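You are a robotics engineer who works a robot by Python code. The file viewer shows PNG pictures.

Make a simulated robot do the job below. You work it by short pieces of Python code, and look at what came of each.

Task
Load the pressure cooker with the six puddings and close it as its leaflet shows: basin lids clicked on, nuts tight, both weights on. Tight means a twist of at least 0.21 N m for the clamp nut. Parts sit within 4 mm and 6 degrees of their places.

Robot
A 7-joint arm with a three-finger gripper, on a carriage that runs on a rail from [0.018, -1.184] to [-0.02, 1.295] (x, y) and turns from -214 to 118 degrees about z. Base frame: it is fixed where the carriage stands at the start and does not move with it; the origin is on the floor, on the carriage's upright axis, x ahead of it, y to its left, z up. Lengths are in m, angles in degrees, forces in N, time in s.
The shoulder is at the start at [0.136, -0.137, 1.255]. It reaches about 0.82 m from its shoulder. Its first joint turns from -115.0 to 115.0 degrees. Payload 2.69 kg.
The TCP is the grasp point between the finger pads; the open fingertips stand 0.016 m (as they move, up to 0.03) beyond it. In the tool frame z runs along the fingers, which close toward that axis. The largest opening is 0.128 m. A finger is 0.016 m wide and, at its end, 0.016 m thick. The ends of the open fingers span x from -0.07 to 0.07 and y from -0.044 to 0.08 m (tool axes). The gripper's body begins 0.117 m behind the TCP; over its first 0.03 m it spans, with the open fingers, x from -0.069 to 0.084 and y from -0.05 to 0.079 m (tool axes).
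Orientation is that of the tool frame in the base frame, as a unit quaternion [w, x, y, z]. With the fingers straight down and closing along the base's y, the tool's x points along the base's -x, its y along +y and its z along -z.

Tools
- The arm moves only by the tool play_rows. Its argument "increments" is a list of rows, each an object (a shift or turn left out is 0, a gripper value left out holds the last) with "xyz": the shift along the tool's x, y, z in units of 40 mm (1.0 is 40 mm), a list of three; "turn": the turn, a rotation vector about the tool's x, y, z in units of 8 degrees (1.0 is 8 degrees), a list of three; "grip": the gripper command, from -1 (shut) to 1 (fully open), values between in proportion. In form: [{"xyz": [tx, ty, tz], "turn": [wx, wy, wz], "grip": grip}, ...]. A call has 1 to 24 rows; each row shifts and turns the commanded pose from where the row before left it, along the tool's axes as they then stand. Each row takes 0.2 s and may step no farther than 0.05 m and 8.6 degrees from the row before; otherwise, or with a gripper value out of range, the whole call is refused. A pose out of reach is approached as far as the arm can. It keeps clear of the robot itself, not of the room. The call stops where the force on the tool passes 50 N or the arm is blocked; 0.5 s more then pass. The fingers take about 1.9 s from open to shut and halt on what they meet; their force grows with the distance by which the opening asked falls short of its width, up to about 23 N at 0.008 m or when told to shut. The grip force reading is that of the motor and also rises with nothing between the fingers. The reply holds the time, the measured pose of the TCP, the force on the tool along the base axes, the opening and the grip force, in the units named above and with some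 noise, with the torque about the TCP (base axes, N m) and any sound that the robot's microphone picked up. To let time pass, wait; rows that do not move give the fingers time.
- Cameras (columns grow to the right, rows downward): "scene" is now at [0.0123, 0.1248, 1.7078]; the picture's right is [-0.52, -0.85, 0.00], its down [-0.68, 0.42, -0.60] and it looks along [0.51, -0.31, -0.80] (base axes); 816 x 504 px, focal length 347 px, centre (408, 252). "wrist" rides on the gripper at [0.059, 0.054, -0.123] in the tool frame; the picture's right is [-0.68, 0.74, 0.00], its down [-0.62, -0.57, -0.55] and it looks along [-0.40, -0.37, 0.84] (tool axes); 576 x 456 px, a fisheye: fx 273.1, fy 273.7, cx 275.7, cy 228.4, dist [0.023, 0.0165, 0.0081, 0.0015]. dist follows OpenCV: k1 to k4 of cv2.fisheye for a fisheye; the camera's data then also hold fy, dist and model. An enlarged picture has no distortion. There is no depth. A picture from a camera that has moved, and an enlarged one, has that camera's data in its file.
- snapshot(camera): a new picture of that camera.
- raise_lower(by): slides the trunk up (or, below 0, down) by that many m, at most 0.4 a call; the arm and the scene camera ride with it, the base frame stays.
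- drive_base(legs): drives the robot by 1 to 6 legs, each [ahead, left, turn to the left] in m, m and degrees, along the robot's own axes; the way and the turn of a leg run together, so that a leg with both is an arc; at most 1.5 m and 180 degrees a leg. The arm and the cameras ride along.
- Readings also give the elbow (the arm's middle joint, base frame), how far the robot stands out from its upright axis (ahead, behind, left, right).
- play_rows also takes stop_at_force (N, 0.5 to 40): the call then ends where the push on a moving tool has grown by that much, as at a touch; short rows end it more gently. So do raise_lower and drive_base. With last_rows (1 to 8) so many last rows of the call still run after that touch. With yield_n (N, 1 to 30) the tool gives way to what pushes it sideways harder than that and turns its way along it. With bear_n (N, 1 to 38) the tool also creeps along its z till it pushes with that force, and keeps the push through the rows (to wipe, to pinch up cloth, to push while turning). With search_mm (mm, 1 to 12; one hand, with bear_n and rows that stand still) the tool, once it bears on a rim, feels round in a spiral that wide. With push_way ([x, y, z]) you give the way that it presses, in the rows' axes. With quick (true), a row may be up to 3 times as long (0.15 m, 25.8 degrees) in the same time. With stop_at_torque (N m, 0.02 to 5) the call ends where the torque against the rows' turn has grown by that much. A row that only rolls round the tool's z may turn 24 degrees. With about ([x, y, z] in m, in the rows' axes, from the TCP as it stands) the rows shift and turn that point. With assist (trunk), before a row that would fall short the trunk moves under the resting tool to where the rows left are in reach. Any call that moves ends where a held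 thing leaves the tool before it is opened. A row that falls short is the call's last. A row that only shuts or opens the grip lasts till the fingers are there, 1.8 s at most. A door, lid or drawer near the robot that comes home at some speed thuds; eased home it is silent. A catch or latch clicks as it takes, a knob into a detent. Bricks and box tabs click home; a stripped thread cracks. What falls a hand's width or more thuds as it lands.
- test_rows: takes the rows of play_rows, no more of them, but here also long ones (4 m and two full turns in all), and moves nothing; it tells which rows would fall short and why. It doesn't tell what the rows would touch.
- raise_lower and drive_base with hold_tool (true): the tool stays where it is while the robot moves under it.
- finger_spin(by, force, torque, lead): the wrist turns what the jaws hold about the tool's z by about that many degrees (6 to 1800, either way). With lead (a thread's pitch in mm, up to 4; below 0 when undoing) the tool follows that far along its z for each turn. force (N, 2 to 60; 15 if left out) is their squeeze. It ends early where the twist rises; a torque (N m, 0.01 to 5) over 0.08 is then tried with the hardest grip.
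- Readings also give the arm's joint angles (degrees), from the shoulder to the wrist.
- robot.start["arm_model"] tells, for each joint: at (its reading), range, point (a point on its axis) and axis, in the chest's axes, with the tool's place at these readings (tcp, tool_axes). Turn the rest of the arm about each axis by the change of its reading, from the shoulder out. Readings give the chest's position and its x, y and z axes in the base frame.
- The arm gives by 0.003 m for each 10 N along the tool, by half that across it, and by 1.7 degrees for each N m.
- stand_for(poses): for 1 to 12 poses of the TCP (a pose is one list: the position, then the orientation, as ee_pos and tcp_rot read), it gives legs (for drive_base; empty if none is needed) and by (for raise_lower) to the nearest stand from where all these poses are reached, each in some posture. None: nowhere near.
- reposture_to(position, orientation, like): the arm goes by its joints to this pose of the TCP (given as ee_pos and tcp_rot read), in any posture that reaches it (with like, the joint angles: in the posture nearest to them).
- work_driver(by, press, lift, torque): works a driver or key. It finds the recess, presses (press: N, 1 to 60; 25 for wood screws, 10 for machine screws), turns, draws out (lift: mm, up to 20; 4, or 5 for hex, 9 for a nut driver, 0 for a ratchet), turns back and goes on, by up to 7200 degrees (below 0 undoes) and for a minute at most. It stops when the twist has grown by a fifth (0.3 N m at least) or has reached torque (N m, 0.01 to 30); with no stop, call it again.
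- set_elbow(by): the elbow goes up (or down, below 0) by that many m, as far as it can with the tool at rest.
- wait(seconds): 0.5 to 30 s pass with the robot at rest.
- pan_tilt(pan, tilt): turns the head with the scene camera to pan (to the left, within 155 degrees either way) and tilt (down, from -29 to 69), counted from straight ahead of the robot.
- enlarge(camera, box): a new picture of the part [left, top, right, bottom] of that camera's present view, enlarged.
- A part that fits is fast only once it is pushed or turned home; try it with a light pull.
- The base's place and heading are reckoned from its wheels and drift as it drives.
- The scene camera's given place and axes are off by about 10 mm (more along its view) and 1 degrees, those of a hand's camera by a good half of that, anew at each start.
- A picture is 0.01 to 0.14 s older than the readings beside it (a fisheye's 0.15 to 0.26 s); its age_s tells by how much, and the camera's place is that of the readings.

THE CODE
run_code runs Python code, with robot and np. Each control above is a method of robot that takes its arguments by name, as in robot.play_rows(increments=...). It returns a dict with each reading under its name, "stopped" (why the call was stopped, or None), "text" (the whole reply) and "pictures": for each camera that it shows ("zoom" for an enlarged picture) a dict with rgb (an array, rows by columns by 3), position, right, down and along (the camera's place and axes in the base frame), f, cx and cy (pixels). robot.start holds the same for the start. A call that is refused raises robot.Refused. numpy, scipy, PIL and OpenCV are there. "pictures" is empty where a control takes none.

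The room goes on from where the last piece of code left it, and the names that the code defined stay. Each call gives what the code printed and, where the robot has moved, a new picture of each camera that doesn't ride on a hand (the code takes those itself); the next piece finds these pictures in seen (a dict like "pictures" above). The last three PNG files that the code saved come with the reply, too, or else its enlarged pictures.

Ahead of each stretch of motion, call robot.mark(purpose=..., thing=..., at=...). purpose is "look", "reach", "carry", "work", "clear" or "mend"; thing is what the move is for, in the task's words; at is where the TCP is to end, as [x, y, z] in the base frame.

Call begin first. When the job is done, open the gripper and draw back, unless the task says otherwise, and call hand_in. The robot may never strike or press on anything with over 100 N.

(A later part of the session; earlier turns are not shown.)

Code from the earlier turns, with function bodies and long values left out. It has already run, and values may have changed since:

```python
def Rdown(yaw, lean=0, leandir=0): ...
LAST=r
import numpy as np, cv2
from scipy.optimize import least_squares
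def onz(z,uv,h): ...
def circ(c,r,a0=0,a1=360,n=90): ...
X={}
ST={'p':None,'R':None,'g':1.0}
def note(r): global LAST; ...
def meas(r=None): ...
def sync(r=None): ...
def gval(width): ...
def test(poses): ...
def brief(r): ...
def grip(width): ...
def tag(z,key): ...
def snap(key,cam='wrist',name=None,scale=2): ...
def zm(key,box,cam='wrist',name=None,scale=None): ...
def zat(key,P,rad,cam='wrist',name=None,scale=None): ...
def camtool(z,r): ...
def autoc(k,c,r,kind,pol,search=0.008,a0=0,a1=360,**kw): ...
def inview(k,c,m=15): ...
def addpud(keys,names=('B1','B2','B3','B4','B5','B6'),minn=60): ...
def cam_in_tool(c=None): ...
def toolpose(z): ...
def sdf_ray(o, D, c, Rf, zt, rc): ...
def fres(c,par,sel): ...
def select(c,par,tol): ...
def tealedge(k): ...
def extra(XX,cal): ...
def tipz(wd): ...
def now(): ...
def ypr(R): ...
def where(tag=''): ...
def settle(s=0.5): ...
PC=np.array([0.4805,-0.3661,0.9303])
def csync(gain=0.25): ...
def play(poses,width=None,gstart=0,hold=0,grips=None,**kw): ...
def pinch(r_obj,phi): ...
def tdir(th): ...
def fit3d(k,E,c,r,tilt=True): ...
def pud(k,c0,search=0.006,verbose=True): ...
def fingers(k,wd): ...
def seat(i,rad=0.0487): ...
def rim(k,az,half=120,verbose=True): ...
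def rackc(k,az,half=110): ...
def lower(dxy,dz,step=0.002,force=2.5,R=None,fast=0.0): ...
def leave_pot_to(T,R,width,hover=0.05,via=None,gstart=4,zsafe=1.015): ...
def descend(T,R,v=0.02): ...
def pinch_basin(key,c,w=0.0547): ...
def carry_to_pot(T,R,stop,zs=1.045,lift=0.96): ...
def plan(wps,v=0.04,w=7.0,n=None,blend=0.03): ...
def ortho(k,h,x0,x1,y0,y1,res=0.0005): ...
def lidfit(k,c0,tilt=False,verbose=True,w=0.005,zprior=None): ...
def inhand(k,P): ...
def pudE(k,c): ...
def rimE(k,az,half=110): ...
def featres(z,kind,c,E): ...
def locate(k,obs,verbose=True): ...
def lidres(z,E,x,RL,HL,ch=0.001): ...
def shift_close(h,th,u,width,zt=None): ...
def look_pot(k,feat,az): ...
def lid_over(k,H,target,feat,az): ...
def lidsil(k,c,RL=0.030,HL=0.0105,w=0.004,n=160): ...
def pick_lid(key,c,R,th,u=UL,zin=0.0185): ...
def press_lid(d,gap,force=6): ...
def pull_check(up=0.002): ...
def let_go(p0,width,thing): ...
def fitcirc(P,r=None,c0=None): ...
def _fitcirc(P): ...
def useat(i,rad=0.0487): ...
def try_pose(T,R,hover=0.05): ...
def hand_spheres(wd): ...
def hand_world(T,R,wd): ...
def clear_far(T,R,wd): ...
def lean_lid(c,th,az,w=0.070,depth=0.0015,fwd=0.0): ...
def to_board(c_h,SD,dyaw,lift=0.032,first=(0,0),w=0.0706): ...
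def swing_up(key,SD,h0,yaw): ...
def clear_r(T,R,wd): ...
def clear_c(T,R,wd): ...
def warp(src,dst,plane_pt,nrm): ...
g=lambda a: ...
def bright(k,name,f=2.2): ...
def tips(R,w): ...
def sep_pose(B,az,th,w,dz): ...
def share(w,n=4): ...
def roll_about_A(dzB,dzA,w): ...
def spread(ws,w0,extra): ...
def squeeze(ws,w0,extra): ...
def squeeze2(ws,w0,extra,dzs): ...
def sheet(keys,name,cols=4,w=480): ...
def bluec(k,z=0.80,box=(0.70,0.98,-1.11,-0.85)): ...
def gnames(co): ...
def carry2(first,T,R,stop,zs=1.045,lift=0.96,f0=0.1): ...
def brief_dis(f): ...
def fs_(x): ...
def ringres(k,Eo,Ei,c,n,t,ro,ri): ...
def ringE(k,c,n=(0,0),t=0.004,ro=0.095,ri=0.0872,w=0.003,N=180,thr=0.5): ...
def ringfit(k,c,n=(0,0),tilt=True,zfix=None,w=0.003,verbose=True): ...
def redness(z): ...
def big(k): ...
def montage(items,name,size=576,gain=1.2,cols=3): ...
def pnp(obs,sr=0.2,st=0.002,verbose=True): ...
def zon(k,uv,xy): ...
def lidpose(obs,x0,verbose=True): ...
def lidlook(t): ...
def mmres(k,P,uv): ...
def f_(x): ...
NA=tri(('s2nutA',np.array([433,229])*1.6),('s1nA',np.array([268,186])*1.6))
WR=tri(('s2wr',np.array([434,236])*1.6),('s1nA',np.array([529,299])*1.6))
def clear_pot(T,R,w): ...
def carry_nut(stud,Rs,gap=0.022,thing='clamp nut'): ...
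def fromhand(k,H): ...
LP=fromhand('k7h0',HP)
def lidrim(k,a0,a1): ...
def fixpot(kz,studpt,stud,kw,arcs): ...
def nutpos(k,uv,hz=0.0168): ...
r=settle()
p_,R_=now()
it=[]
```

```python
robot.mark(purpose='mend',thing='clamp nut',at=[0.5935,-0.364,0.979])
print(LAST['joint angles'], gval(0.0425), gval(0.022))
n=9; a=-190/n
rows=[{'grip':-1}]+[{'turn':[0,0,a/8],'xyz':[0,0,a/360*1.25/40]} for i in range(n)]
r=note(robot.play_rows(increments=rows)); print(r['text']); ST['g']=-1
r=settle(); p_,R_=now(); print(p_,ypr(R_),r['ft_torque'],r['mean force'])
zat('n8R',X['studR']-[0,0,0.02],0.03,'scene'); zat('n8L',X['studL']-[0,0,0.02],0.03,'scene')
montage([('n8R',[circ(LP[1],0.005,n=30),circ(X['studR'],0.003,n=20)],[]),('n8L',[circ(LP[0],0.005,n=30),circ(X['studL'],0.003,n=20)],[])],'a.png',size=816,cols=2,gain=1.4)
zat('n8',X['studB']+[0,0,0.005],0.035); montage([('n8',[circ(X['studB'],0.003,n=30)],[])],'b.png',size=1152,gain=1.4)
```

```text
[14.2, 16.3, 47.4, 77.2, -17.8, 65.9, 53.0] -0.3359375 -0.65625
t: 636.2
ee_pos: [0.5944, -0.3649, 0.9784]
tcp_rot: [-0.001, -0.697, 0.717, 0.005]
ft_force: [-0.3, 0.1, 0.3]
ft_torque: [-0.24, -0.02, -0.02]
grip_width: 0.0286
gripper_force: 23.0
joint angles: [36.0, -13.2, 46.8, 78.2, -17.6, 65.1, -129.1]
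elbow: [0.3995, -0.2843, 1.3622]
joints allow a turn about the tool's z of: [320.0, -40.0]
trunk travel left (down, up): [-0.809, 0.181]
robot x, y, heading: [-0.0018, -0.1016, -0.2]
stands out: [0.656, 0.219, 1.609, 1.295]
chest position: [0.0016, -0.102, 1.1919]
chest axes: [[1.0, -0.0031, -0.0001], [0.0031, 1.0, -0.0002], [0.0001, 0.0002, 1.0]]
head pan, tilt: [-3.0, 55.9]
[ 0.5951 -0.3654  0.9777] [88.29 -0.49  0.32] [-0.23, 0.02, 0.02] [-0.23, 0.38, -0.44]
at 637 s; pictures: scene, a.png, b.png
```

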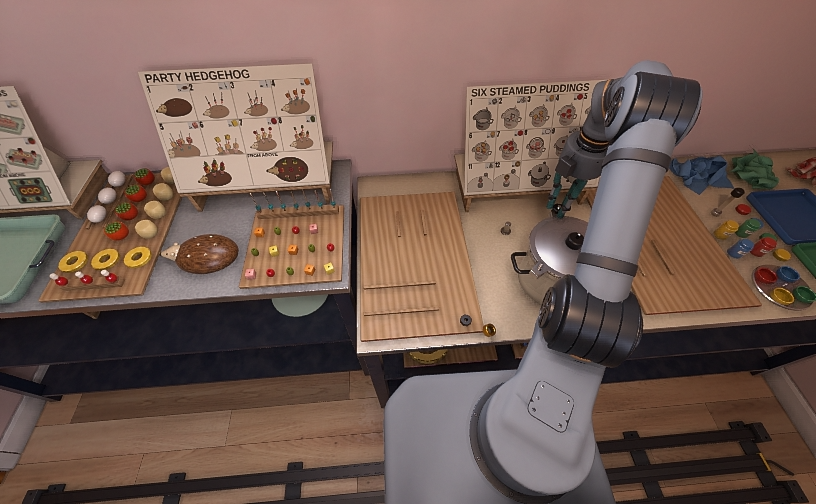

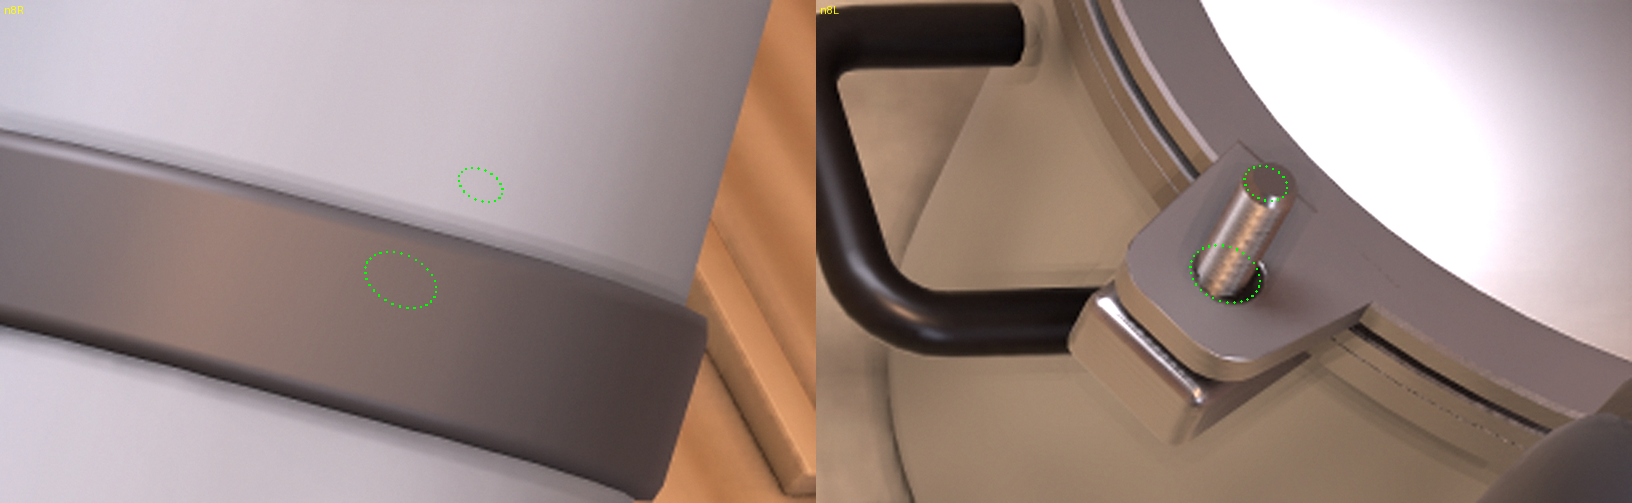

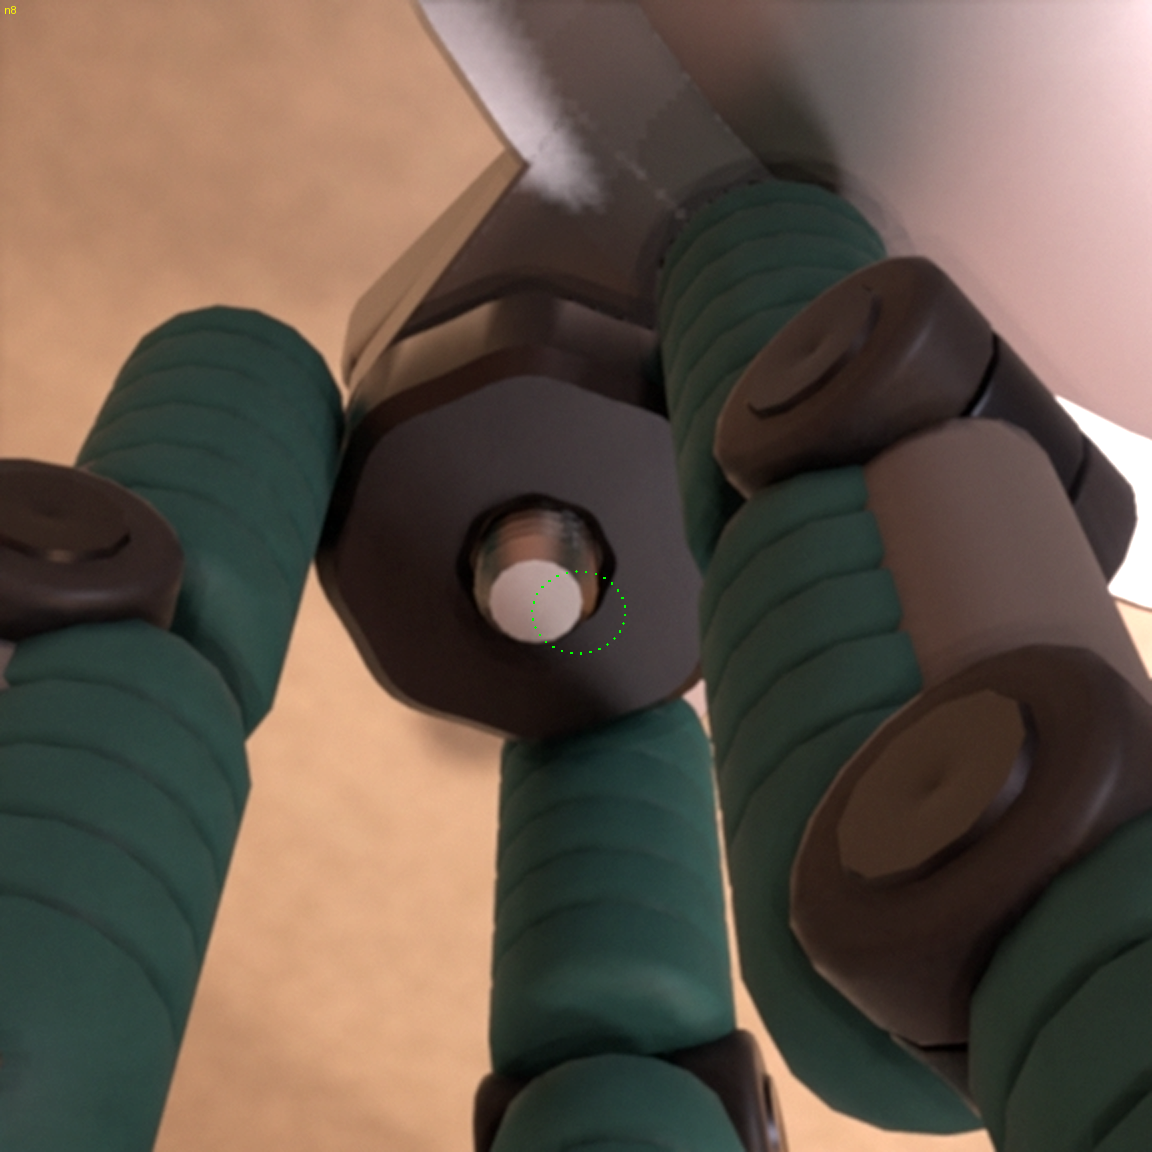

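```python
def sync_all():
    p,R_=now(); ST['p']=p; ST['R']=R_
def release_up(width,thing):
    r=note(robot.play_rows(increments=[{'grip':gval(width)}])); ST['g']=gval(width); brief(r); sync_all()
robot.mark(purpose='clear',thing='clamp nut',at=[0.5935,-0.364,1.04])
release_up(0.042,'clamp nut')
NAc=NA[0].copy(); NAc[2]=0.812; R=Rdown(101); TN=np.r_[NAc[:2]+[0,0.001],NAc[2]+0.0168]
robot.mark(purpose='reach',thing='clamp nut',at=TN.tolist())
p0=ST['p'].copy()
p=plan([(np.r_[p0[:2],1.04],Rdown(89)),(np.array([0.50,-0.21,1.04]),Rdown(94)),(np.array([0.375,-0.11,0.96]),R),(TN+[0,0,0.07],R),(TN+[0,0,0.028],R)],blend=0.035); print(len(p),test(p),np.min([clear_pot(q,R_,0.045) for q,R_ in p[2:]],0))
r=play(p); settle(); where()
zat('n9',NAc,0.03); montage([('n9',[circ(NAc,0.0053,n=30),circ(NAc-[0,0,0.0015],0.015,n=60)],[])],'a.png',size=1152,gain=1.5)
zat('n9s',np.r_[PC[:2],0.95],0.14,'scene','n9s.png')
```

```text
t 637.2 p [ 0.5945 -0.3649  0.9784] err [ 1.3 -0.9 -4.3] [ 0.51  0.28 46.29] F [0.6, -0.1, 0.4] T [0.0, -0.02, -0.01] w 0.042 gf 0.0 q [36, -13, 47, 78, -18, 65, -129] chest z 1.1919 ['mean force: [0.29, -0.17, -0.07]', "joints allow a turn about the tool's z of: [320.0, -40.0]"]
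15 every row is in reach [ 47.4  39.8  55.7 210.6]
t 641.0 p [ 0.3615 -0.1045  0.8595] err [-0.4 -1.7  2.7] [ 0.34 -0.13  0.28] F [0.0, -1.4, -0.4] T [-0.01, -0.01, 0.01] w 0.042 gf 0.1 q [54, -84, 45, 141, -1, -6, -66] chest z 1.1952 ["joints allow a turn about the tool's z of: [360.0, -260.0]"]
 cam pose [ 0.3604 -0.1035  0.8588] yaw,lean x,y [-258.8     0.15    0.5 ] err mm [-1.5 -0.6  2. ] [ 0.49 -0.15  0.2 ]
at 642 s; pictures: scene, a.png, n9s.png
```

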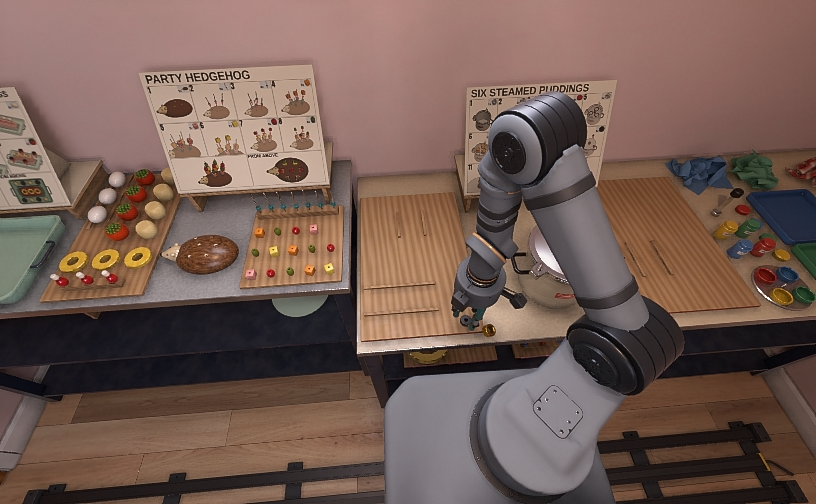

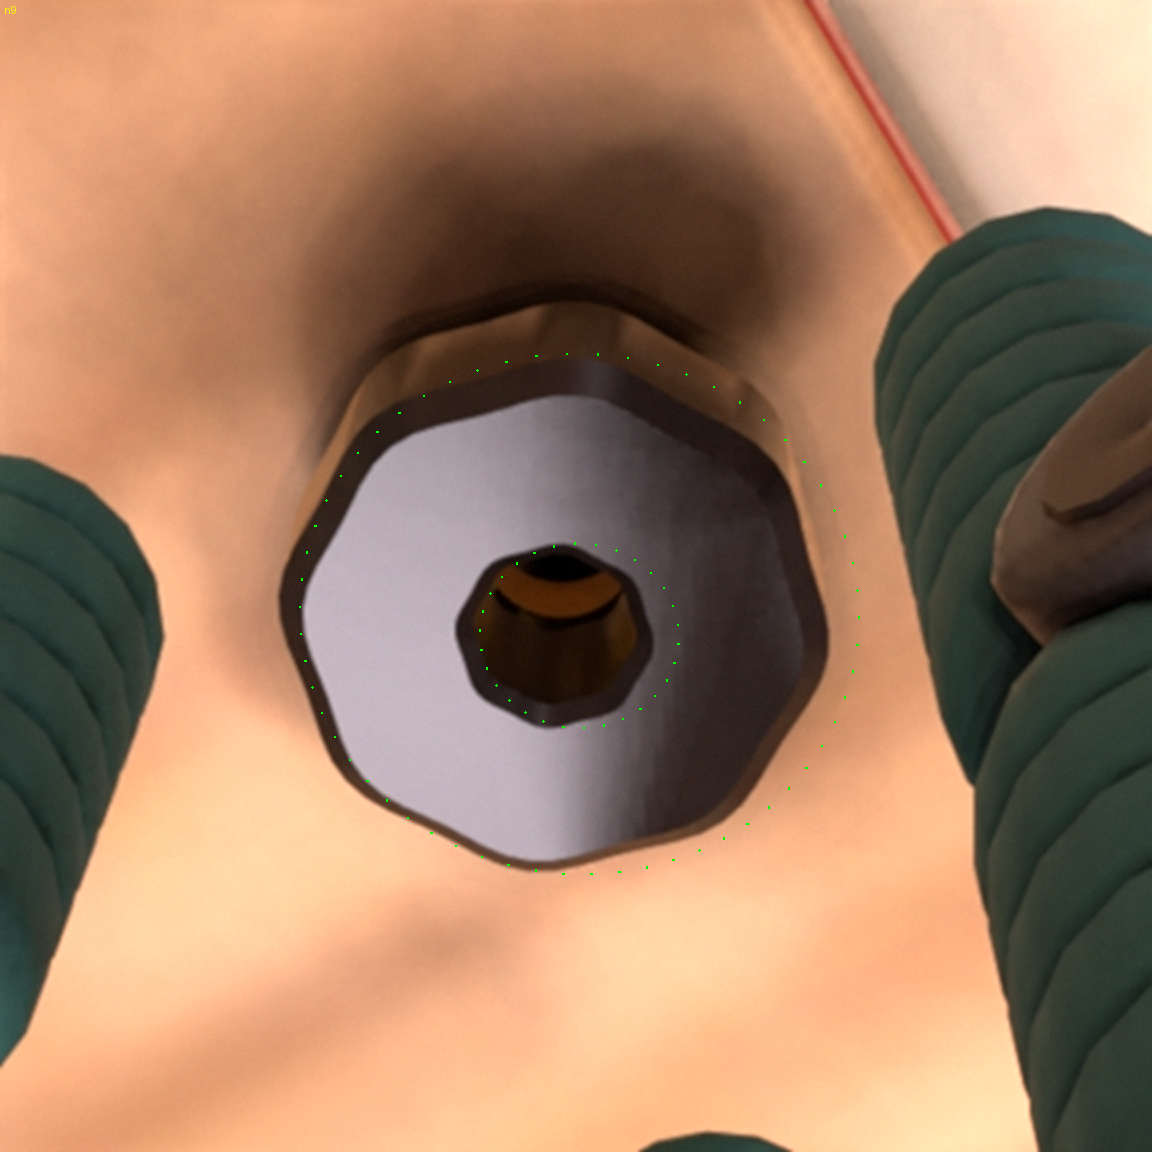

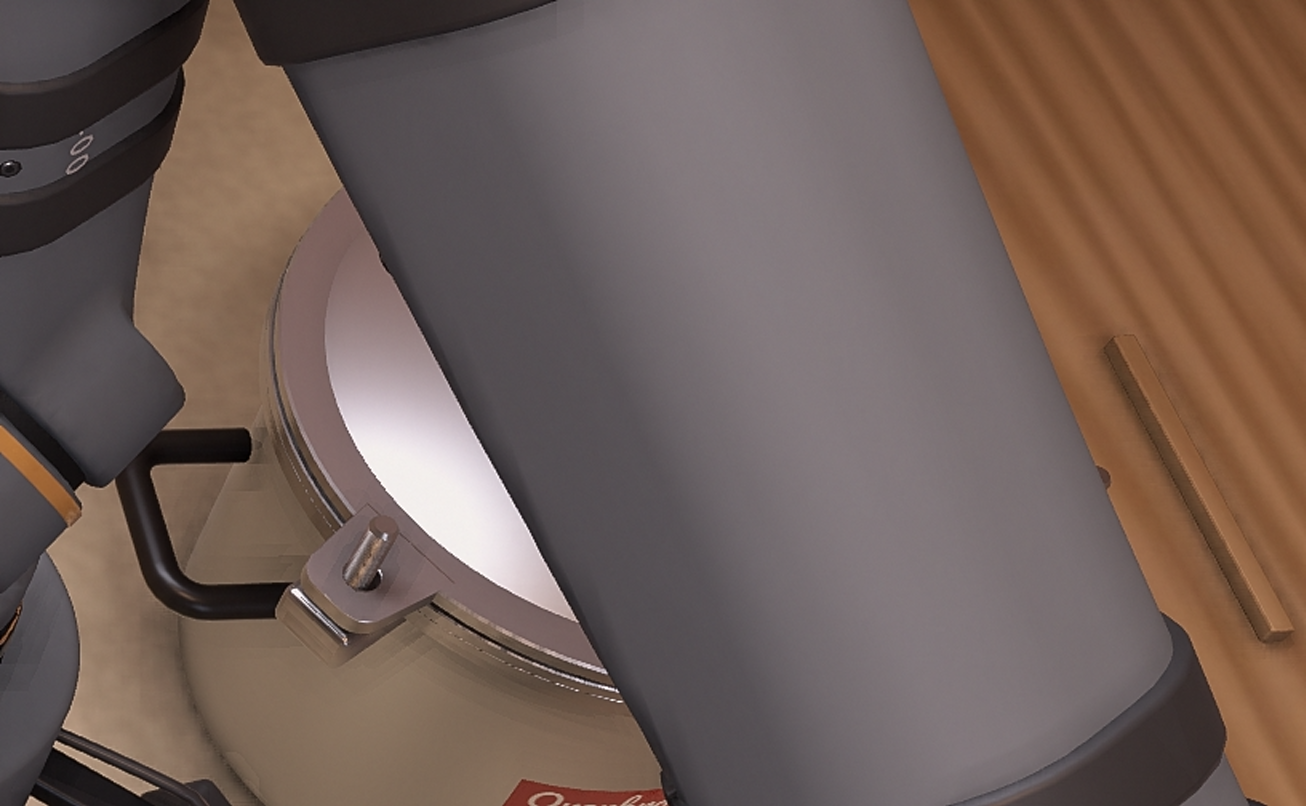

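```python
c=onz('n9',(554,635),0.8115); h=inhand('n9',c); print(c,h)
csync(0.7); P=ST['p']+ST['R'].apply(h-[0,0,0.0168])
descend(P,R); settle(); where()
ST['g']=-1; r=play([(ST['p'],R)]*4,grips=[-1,None,None,None]); r=settle(); brief(r)
zat('n10',c,0.03); montage([('n10',[],[])],'b.png',size=800,gain=1.5)
assert LAST['gripper_force']>15 and 0.024<LAST['grip_width']<0.032
p_,R_=carry_nut(X['studL'],Rdown(110),gap=0.026)
zat('n11',X['studL']+[0,0,0.02],0.035); montage([('n11',[circ(X['studL'],0.003,n=30),circ(p_-[0,0.001,0.0168],0.0053,n=30)],[])],'a.png',size=1152,gain=1.3)
zat('n11s',X['studL']+[0,0,0.015],0.04,'scene','n11s.png'); snap('n11w','wrist')
```

```text
[ 0.3631 -0.1045  0.8115] [ 0.0008 -0.0022  0.0473]
t 642.5 p [ 0.3623 -0.1036  0.8269] err [-0.5  0.  -1.4] [-0.16 -0.02  0.12] F [0.0, 0.7, 0.0] T [0.03, -0.01, -0.01] w 0.042 gf 0.0 q [54, -86, 52, 137, 3, -10, -68] chest z 1.1952 ["joints allow a turn about the tool's z of: [360.0, -260.0]"]
 cam pose [ 0.3616 -0.1022  0.8278] yaw,lean x,y [-258.87    0.04   -0.13] err mm [-1.2  1.4 -0.5] [-0.13 -0.04  0.13]
t 644.3 p [ 0.3622 -0.1037  0.8272] err [-0.6 -0.1 -1.1] [-0.16 -0.02  0.12] F [0.0, 0.1, -0.3] T [0.0, -0.01, -0.03] w 0.0296 gf 22.2 q [54, -86, 52, 137, 3, -10, -68] chest z 1.1952 ['mean force: [-0.06, 0.0, 0.26]', "joints allow a turn about the tool's z of: [360.0, -260.0]"]
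t 644.8 p [ 0.3622 -0.1037  0.8272] err [-0.6 -0.1 -1.1] [-0.16 -0.02  0.12] F [-0.2, 0.4, 0.1] T [-0.02, -0.01, 0.03] w 0.0296 gf 22.9 q [54, -86, 52, 137, 3, -10, -68] chest z 1.1952 ['mean force: [0.04, 0.13, -0.15]']
11 every row is in reach [ 39.9  30.5  78.3 299.5]
t 647.5 p [ 0.4243 -0.2679  1.0303] err [1.3 0.1 0.7] [-0.09  0.07 -0.3 ] F [0.0, -0.2, -0.3] T [0.0, 0.0, 0.0] w 0.0296 gf 23.4 q [67, -64, 18, 120, -13, 50, -127] chest z 1.1952 ["joints allow a turn about the tool's z of: [310.0, -40.0]"]
 cam pose [ 0.4234 -0.2671  1.0301] yaw,lean x,y [-250.3    -0.01    0.05] err mm [0.4 0.9 0.4] [ 0.05  0.01 -0.3 ]
at 648 s; pictures: scene, b.png, a.png, n11s.png
```

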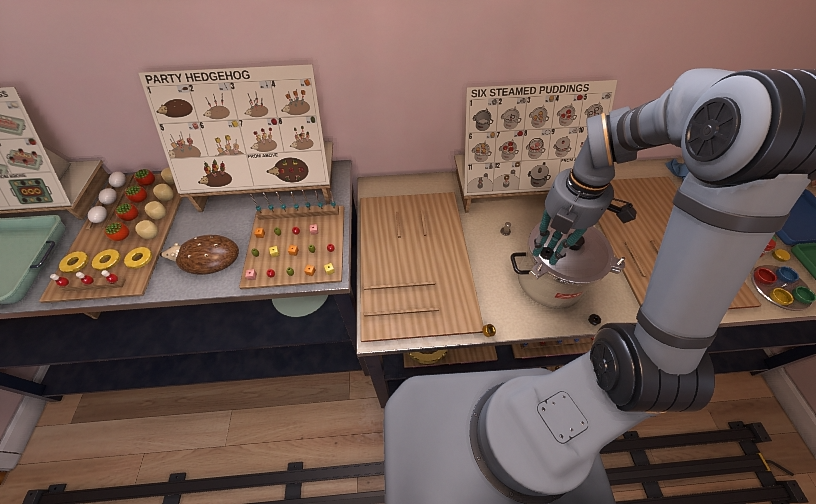

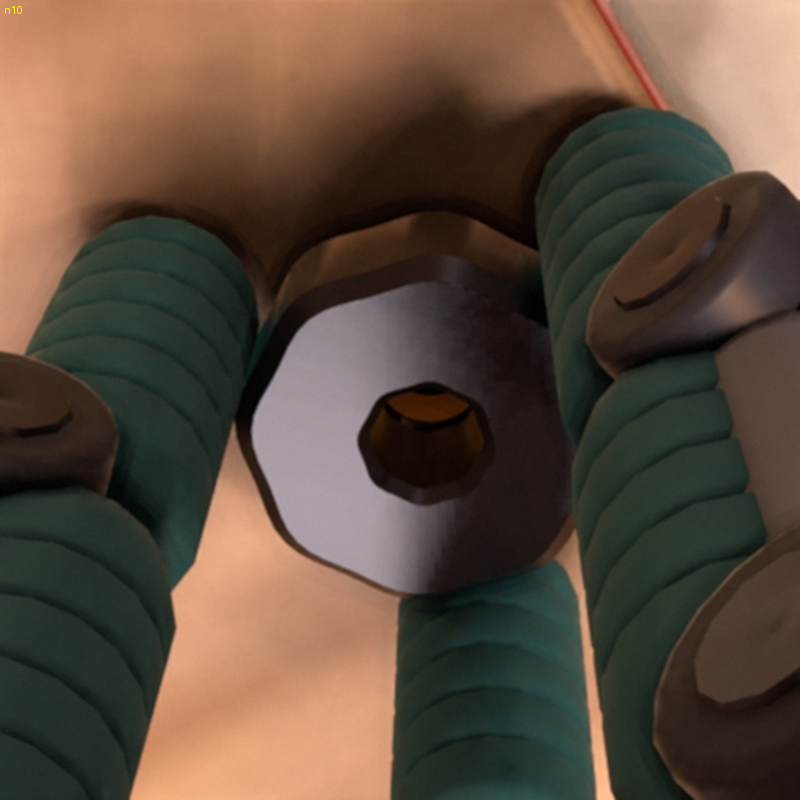

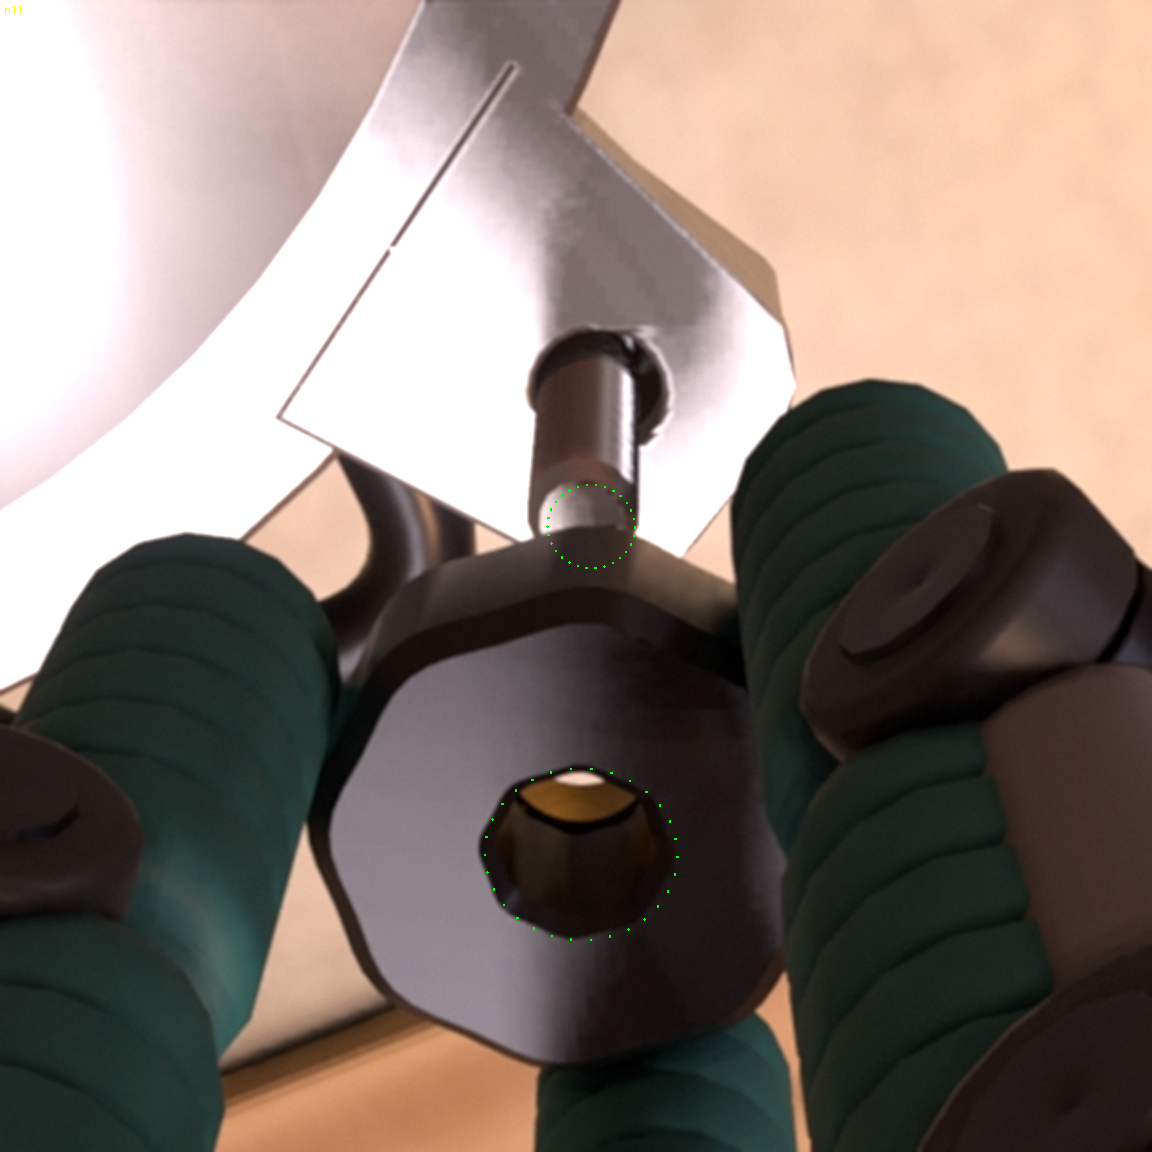

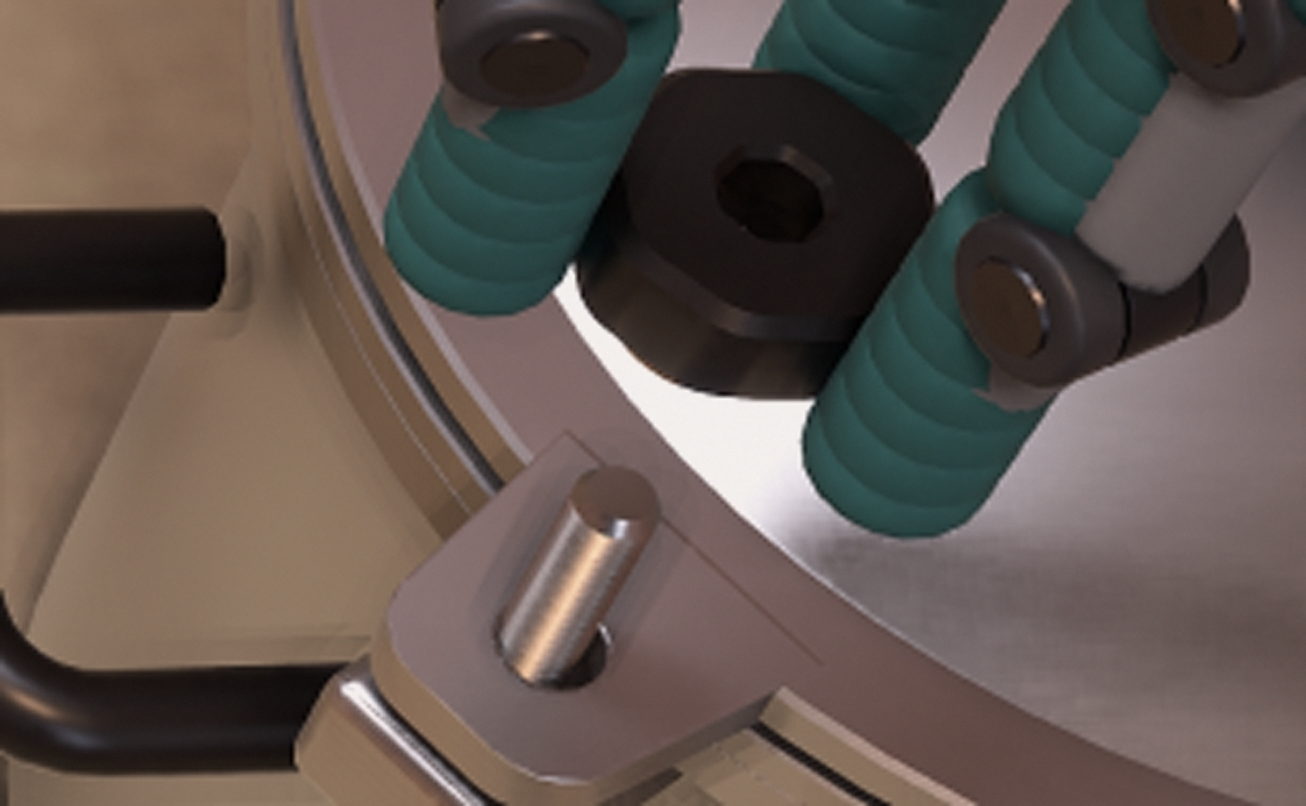

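```python
def rel(kw,ks,stud,sw,ss,nw,ns):
    """offset stud - nut from two views, each shifted so that the stud is where it is known to be"""
    out=[]
    def f(x): return np.r_[mmres(kw,stud+x,nw)-mmres(kw,stud,sw),mmres(ks,stud+x,ns)-mmres(ks,stud,ss)]
    s=least_squares(f,np.array([0,0,0.045]),x_scale=0.001); print('nut - stud',(s.x*1000).round(2),'res',s.fun.round(2)); return -s.x
d=rel('n11','n11s',X['studL'],(584,521),(616,493),(576,852),(775,192))
c,H=nutpos('n11',(576,852)); print('wrist only',(onz('n11',(584,521),0.9667)-c)*1000,H)
def set_nut(d,force=3):
    csync(); p0=ST['p'].copy(); R=ST['R']; g=-d[2]-0.020
    zs=list(np.arange(0.005,g-0.003,0.005))+list(g+np.array([-0.003,-0.001,0.001,0.003,0.005,0.009,0.013,0.017,0.0195,0.0215,0.0235,0.025]))
    r=play([(p0+np.r_[d[:2],0]*min((i+1)/2,1)-[0,0,z],R) for i,z in enumerate(zs)],stop_at_force=force); r=settle(); brief(r); p_,R_=where(); print('went down',p0[2]-p_[2],'of',-d[2]+0.0014)
set_nut(d)
zat('n12',X['studL']+[0,0,0.005],0.035); montage([('n12',[circ(X['studL'],0.003,n=30)],[])],'a.png',size=1152,gain=1.3)
```

```text
nut - stud [ 0.12  0.96 47.52] res [ 0.01 -0.01 -0.   -0.01]
wrist only [ -0.3333  -1.3576 -46.5589] [ 0.0002 -0.      0.0168]
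t 651.5 p [ 0.4235 -0.2702  0.9818] err [ 0.2 -2.1  4.3] [-0.04  0.16 -0.39] F [-2.3, -0.3, -0.2] T [-0.01, 0.11, 0.02] w 0.0296 gf 22.6 q [68, -64, 25, 123, -10, 38, -123] chest z 1.1946 ["joints allow a turn about the tool's z of: [300.0, -40.0]", "stopped in row 15: the force on the tool changed by as much as was asked; the commanded pose now lies on the row's line, as far along as the tool got"]
STOPPED stopped in row 15: the force on the tool changed by as much as was asked; the commanded pose now lies on the row's line, as far along as the tool got
t 652.0 p [ 0.4235 -0.2702  0.9818] err [ 0.  -1.6  0.4] [-0.05  0.05 -0.27] F [-2.1, 0.0, -0.5] T [0.0, 0.11, -0.03] w 0.0296 gf 22.8 q [68, -64, 25, 123, -10, 38, -123] chest z 1.1946 ['mean force: [-2.44, 0.06, 0.57]']
 cam pose [ 0.4235 -0.2685  0.9814] yaw,lean x,y [-250.31   -0.26    0.01] err mm [ 0.   0.1 -0. ] [-0.01  0.14 -0.11]
went down 0.04868343078834292 of 0.04891855260181874
at 652 s; pictures: scene, a.png
```

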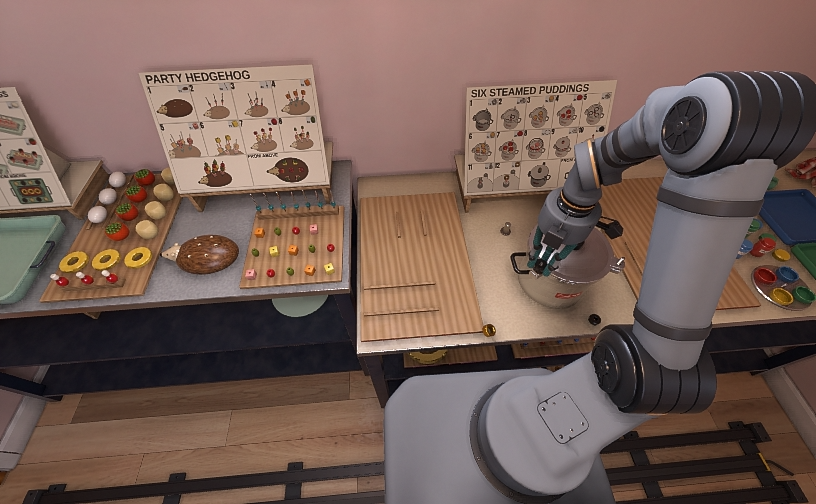

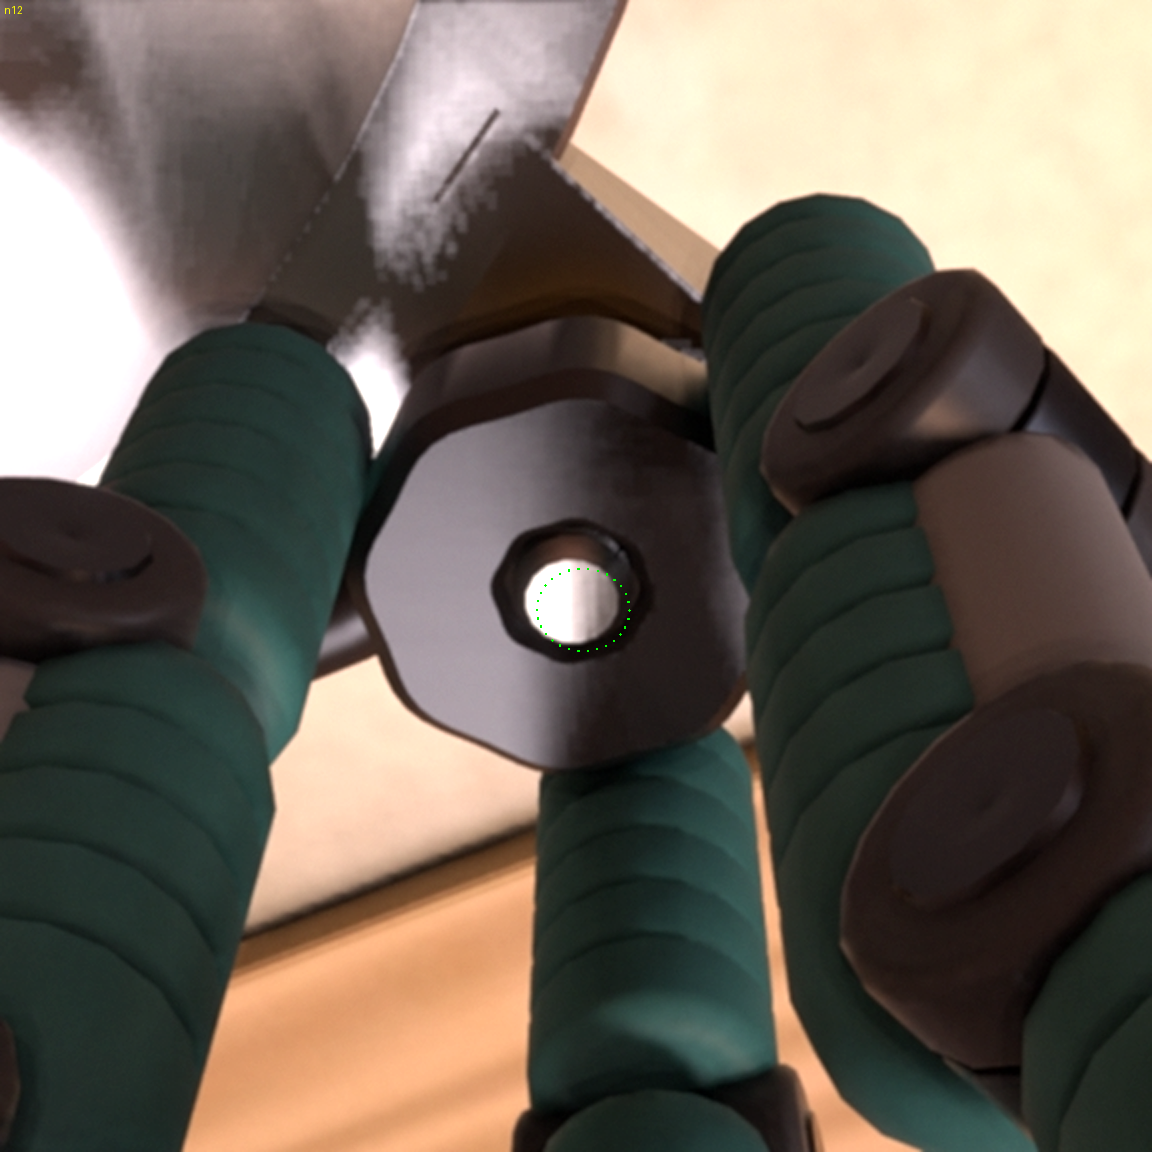

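```python
def roll_rows(a,lead=0.0,first=None,step=24):
    n=int(np.ceil(abs(a)/step-1e-6)); rows=[{'turn':[0,0,a/n/8],'xyz':[0,0,a/n/360*lead/40]} for i in range(n)]
    return rows
def stroke(a,pre=None,tq=0.15,step=24):
    rows=(pre or [])+roll_rows(a,1.25,step=step); r=note(robot.play_rows(increments=rows,stop_at_torque=tq)); ST['g']=-1
    print('stroke',a,'t',r['t'],'p',r['ee_pos'],'F',r['ft_force'],'T',r['ft_torque'],'w',r['grip_width'],'q',r['joint angles'],r['stopped'],[l for l in r['text'].split('\n') if 'allow' in l or 'heard' in l or 'short' in l]); return r
def back(a,w=0.04):
    r=note(robot.play_rows(increments=[{'grip':gval(w)}]+roll_rows(-a))); ST['g']=gval(w)
    print('back',a,'t',r['t'],'p',r['ee_pos'],'F',r['ft_force'],'q',r['joint angles'],r['stopped'],[l for l in r['text'].split('\n') if 'allow' in l or 'heard' in l or 'short' in l]); return r
robot.mark(purpose='work',thing='clamp nut',at=(ST['p']-[0,0,0.0035]).tolist())
dt=ST['R'].inv().apply([-0.0003,0,-0.0004])/0.04
r=stroke(288,pre=[{'xyz':dt.tolist()}])
zat('n13',X['studL']+[0,0,0.005],0.035); montage([('n13',[circ(X['studL'],0.003,n=30)],[])],'a.png',size=1152,gain=1.3)
```

```text
stroke 288 t 655.1 p [0.4249, -0.2695, 0.9814] F [0.5, 0.4, -0.2] T [-0.02, 0.04, 0.0] w 0.0296 q [47.7, -36.5, 19.3, 134.6, -7.6, 30.2, 158.8] None ["joints allow a turn about the tool's z of: [10.0, -330.0]"]
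at 655 s; pictures: scene, a.png
```

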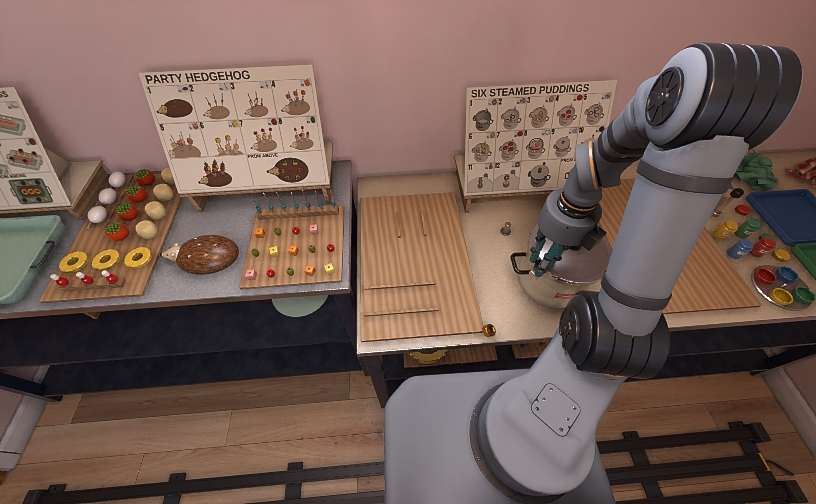

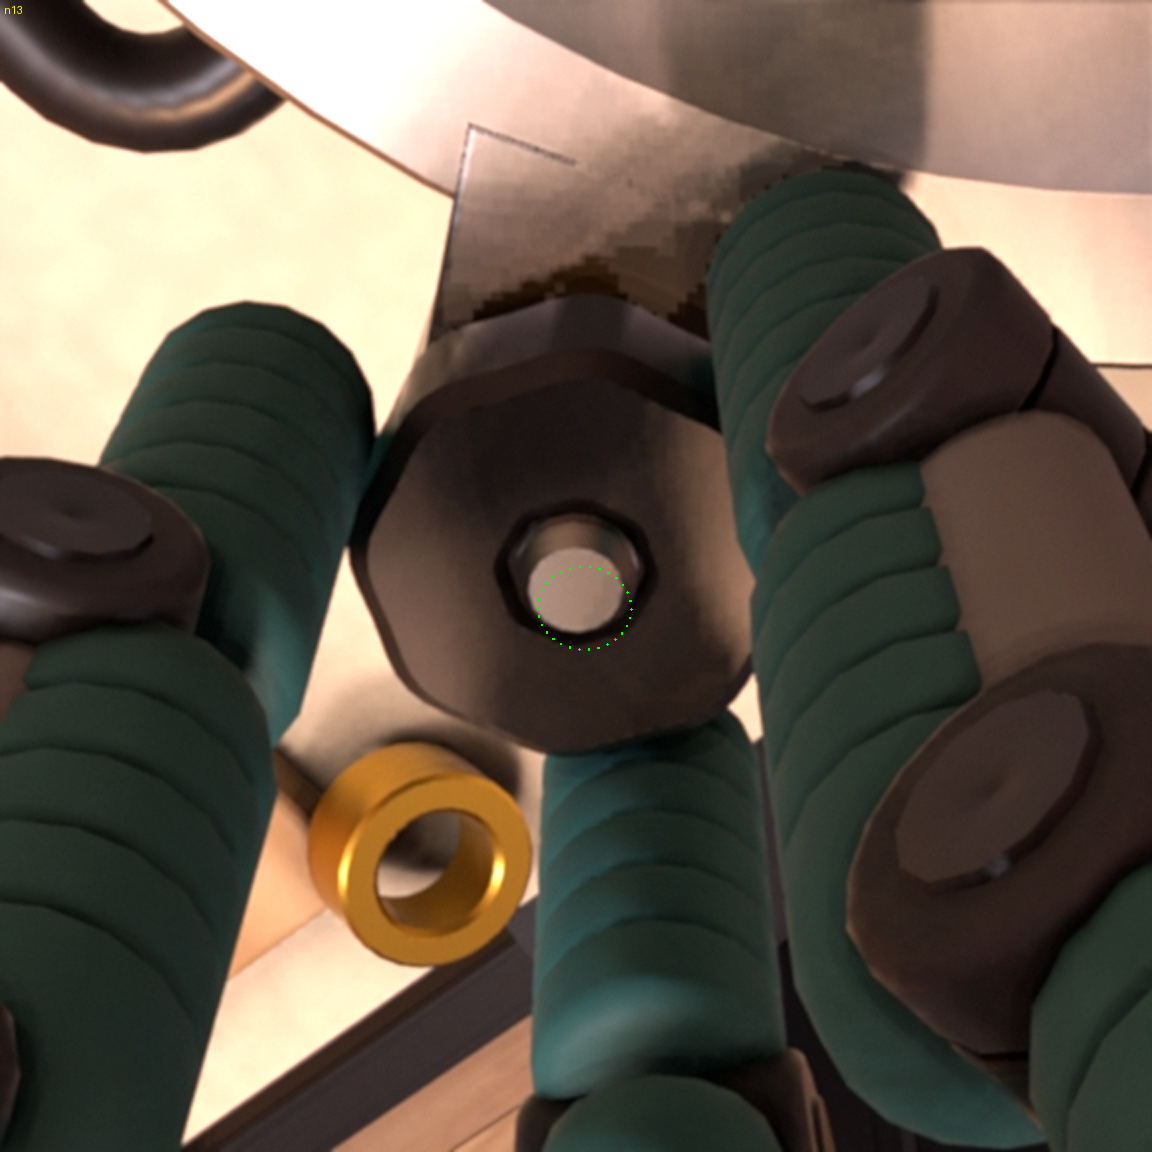

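```python
zat('n13r',WR[0],0.024)
for i in range(2):
    back(325); r=stroke(325,pre=[{'grip':-1}])
    if r['stopped']: break
zat('n14',X['studL']+[0,0,0.005],0.035); montage([('n14',[circ(X['studL'],0.003,n=30)],[])],'a.png',size=1152,gain=1.3)
zat('n14s',np.r_[PC[:2],0.95],0.14,'scene','n14s.png')
```

```text
back 325 t 659.0 p [0.4256, -0.2709, 0.9798] F [-0.1, -0.3, 0.3] q [68.1, -64.1, 25.5, 122.9, -9.8, 36.9, -160.6] None ["joints allow a turn about the tool's z of: [340.0, -10.0]"]
stroke 325 t 662.9 p [0.4236, -0.271, 0.979] F [-2.1, 3.6, 3.5] T [0.29, -0.06, 0.05] w 0.0288 q [50.0, -39.7, 20.4, 133.3, -7.5, 30.6, 159.9] None ["joints allow a turn about the tool's z of: [10.0, -330.0]"]
back 325 t 667.0 p [0.4249, -0.2702, 0.9789] F [0.4, -0.9, 0.7] q [67.5, -63.6, 25.4, 123.6, -9.8, 36.0, -160.2] None ["joints allow a turn about the tool's z of: [340.0, -10.0]"]
stroke 325 t 670.8 p [0.4241, -0.2703, 0.9771] F [-3.7, 1.4, 0.2] T [-0.01, 0.04, 0.03] w 0.0287 q [50.4, -40.2, 20.8, 133.4, -7.4, 30.0, 159.8] None ["joints allow a turn about the tool's z of: [10.0, -330.0]"]
at 671 s; pictures: scene, a.png, n14s.png
```

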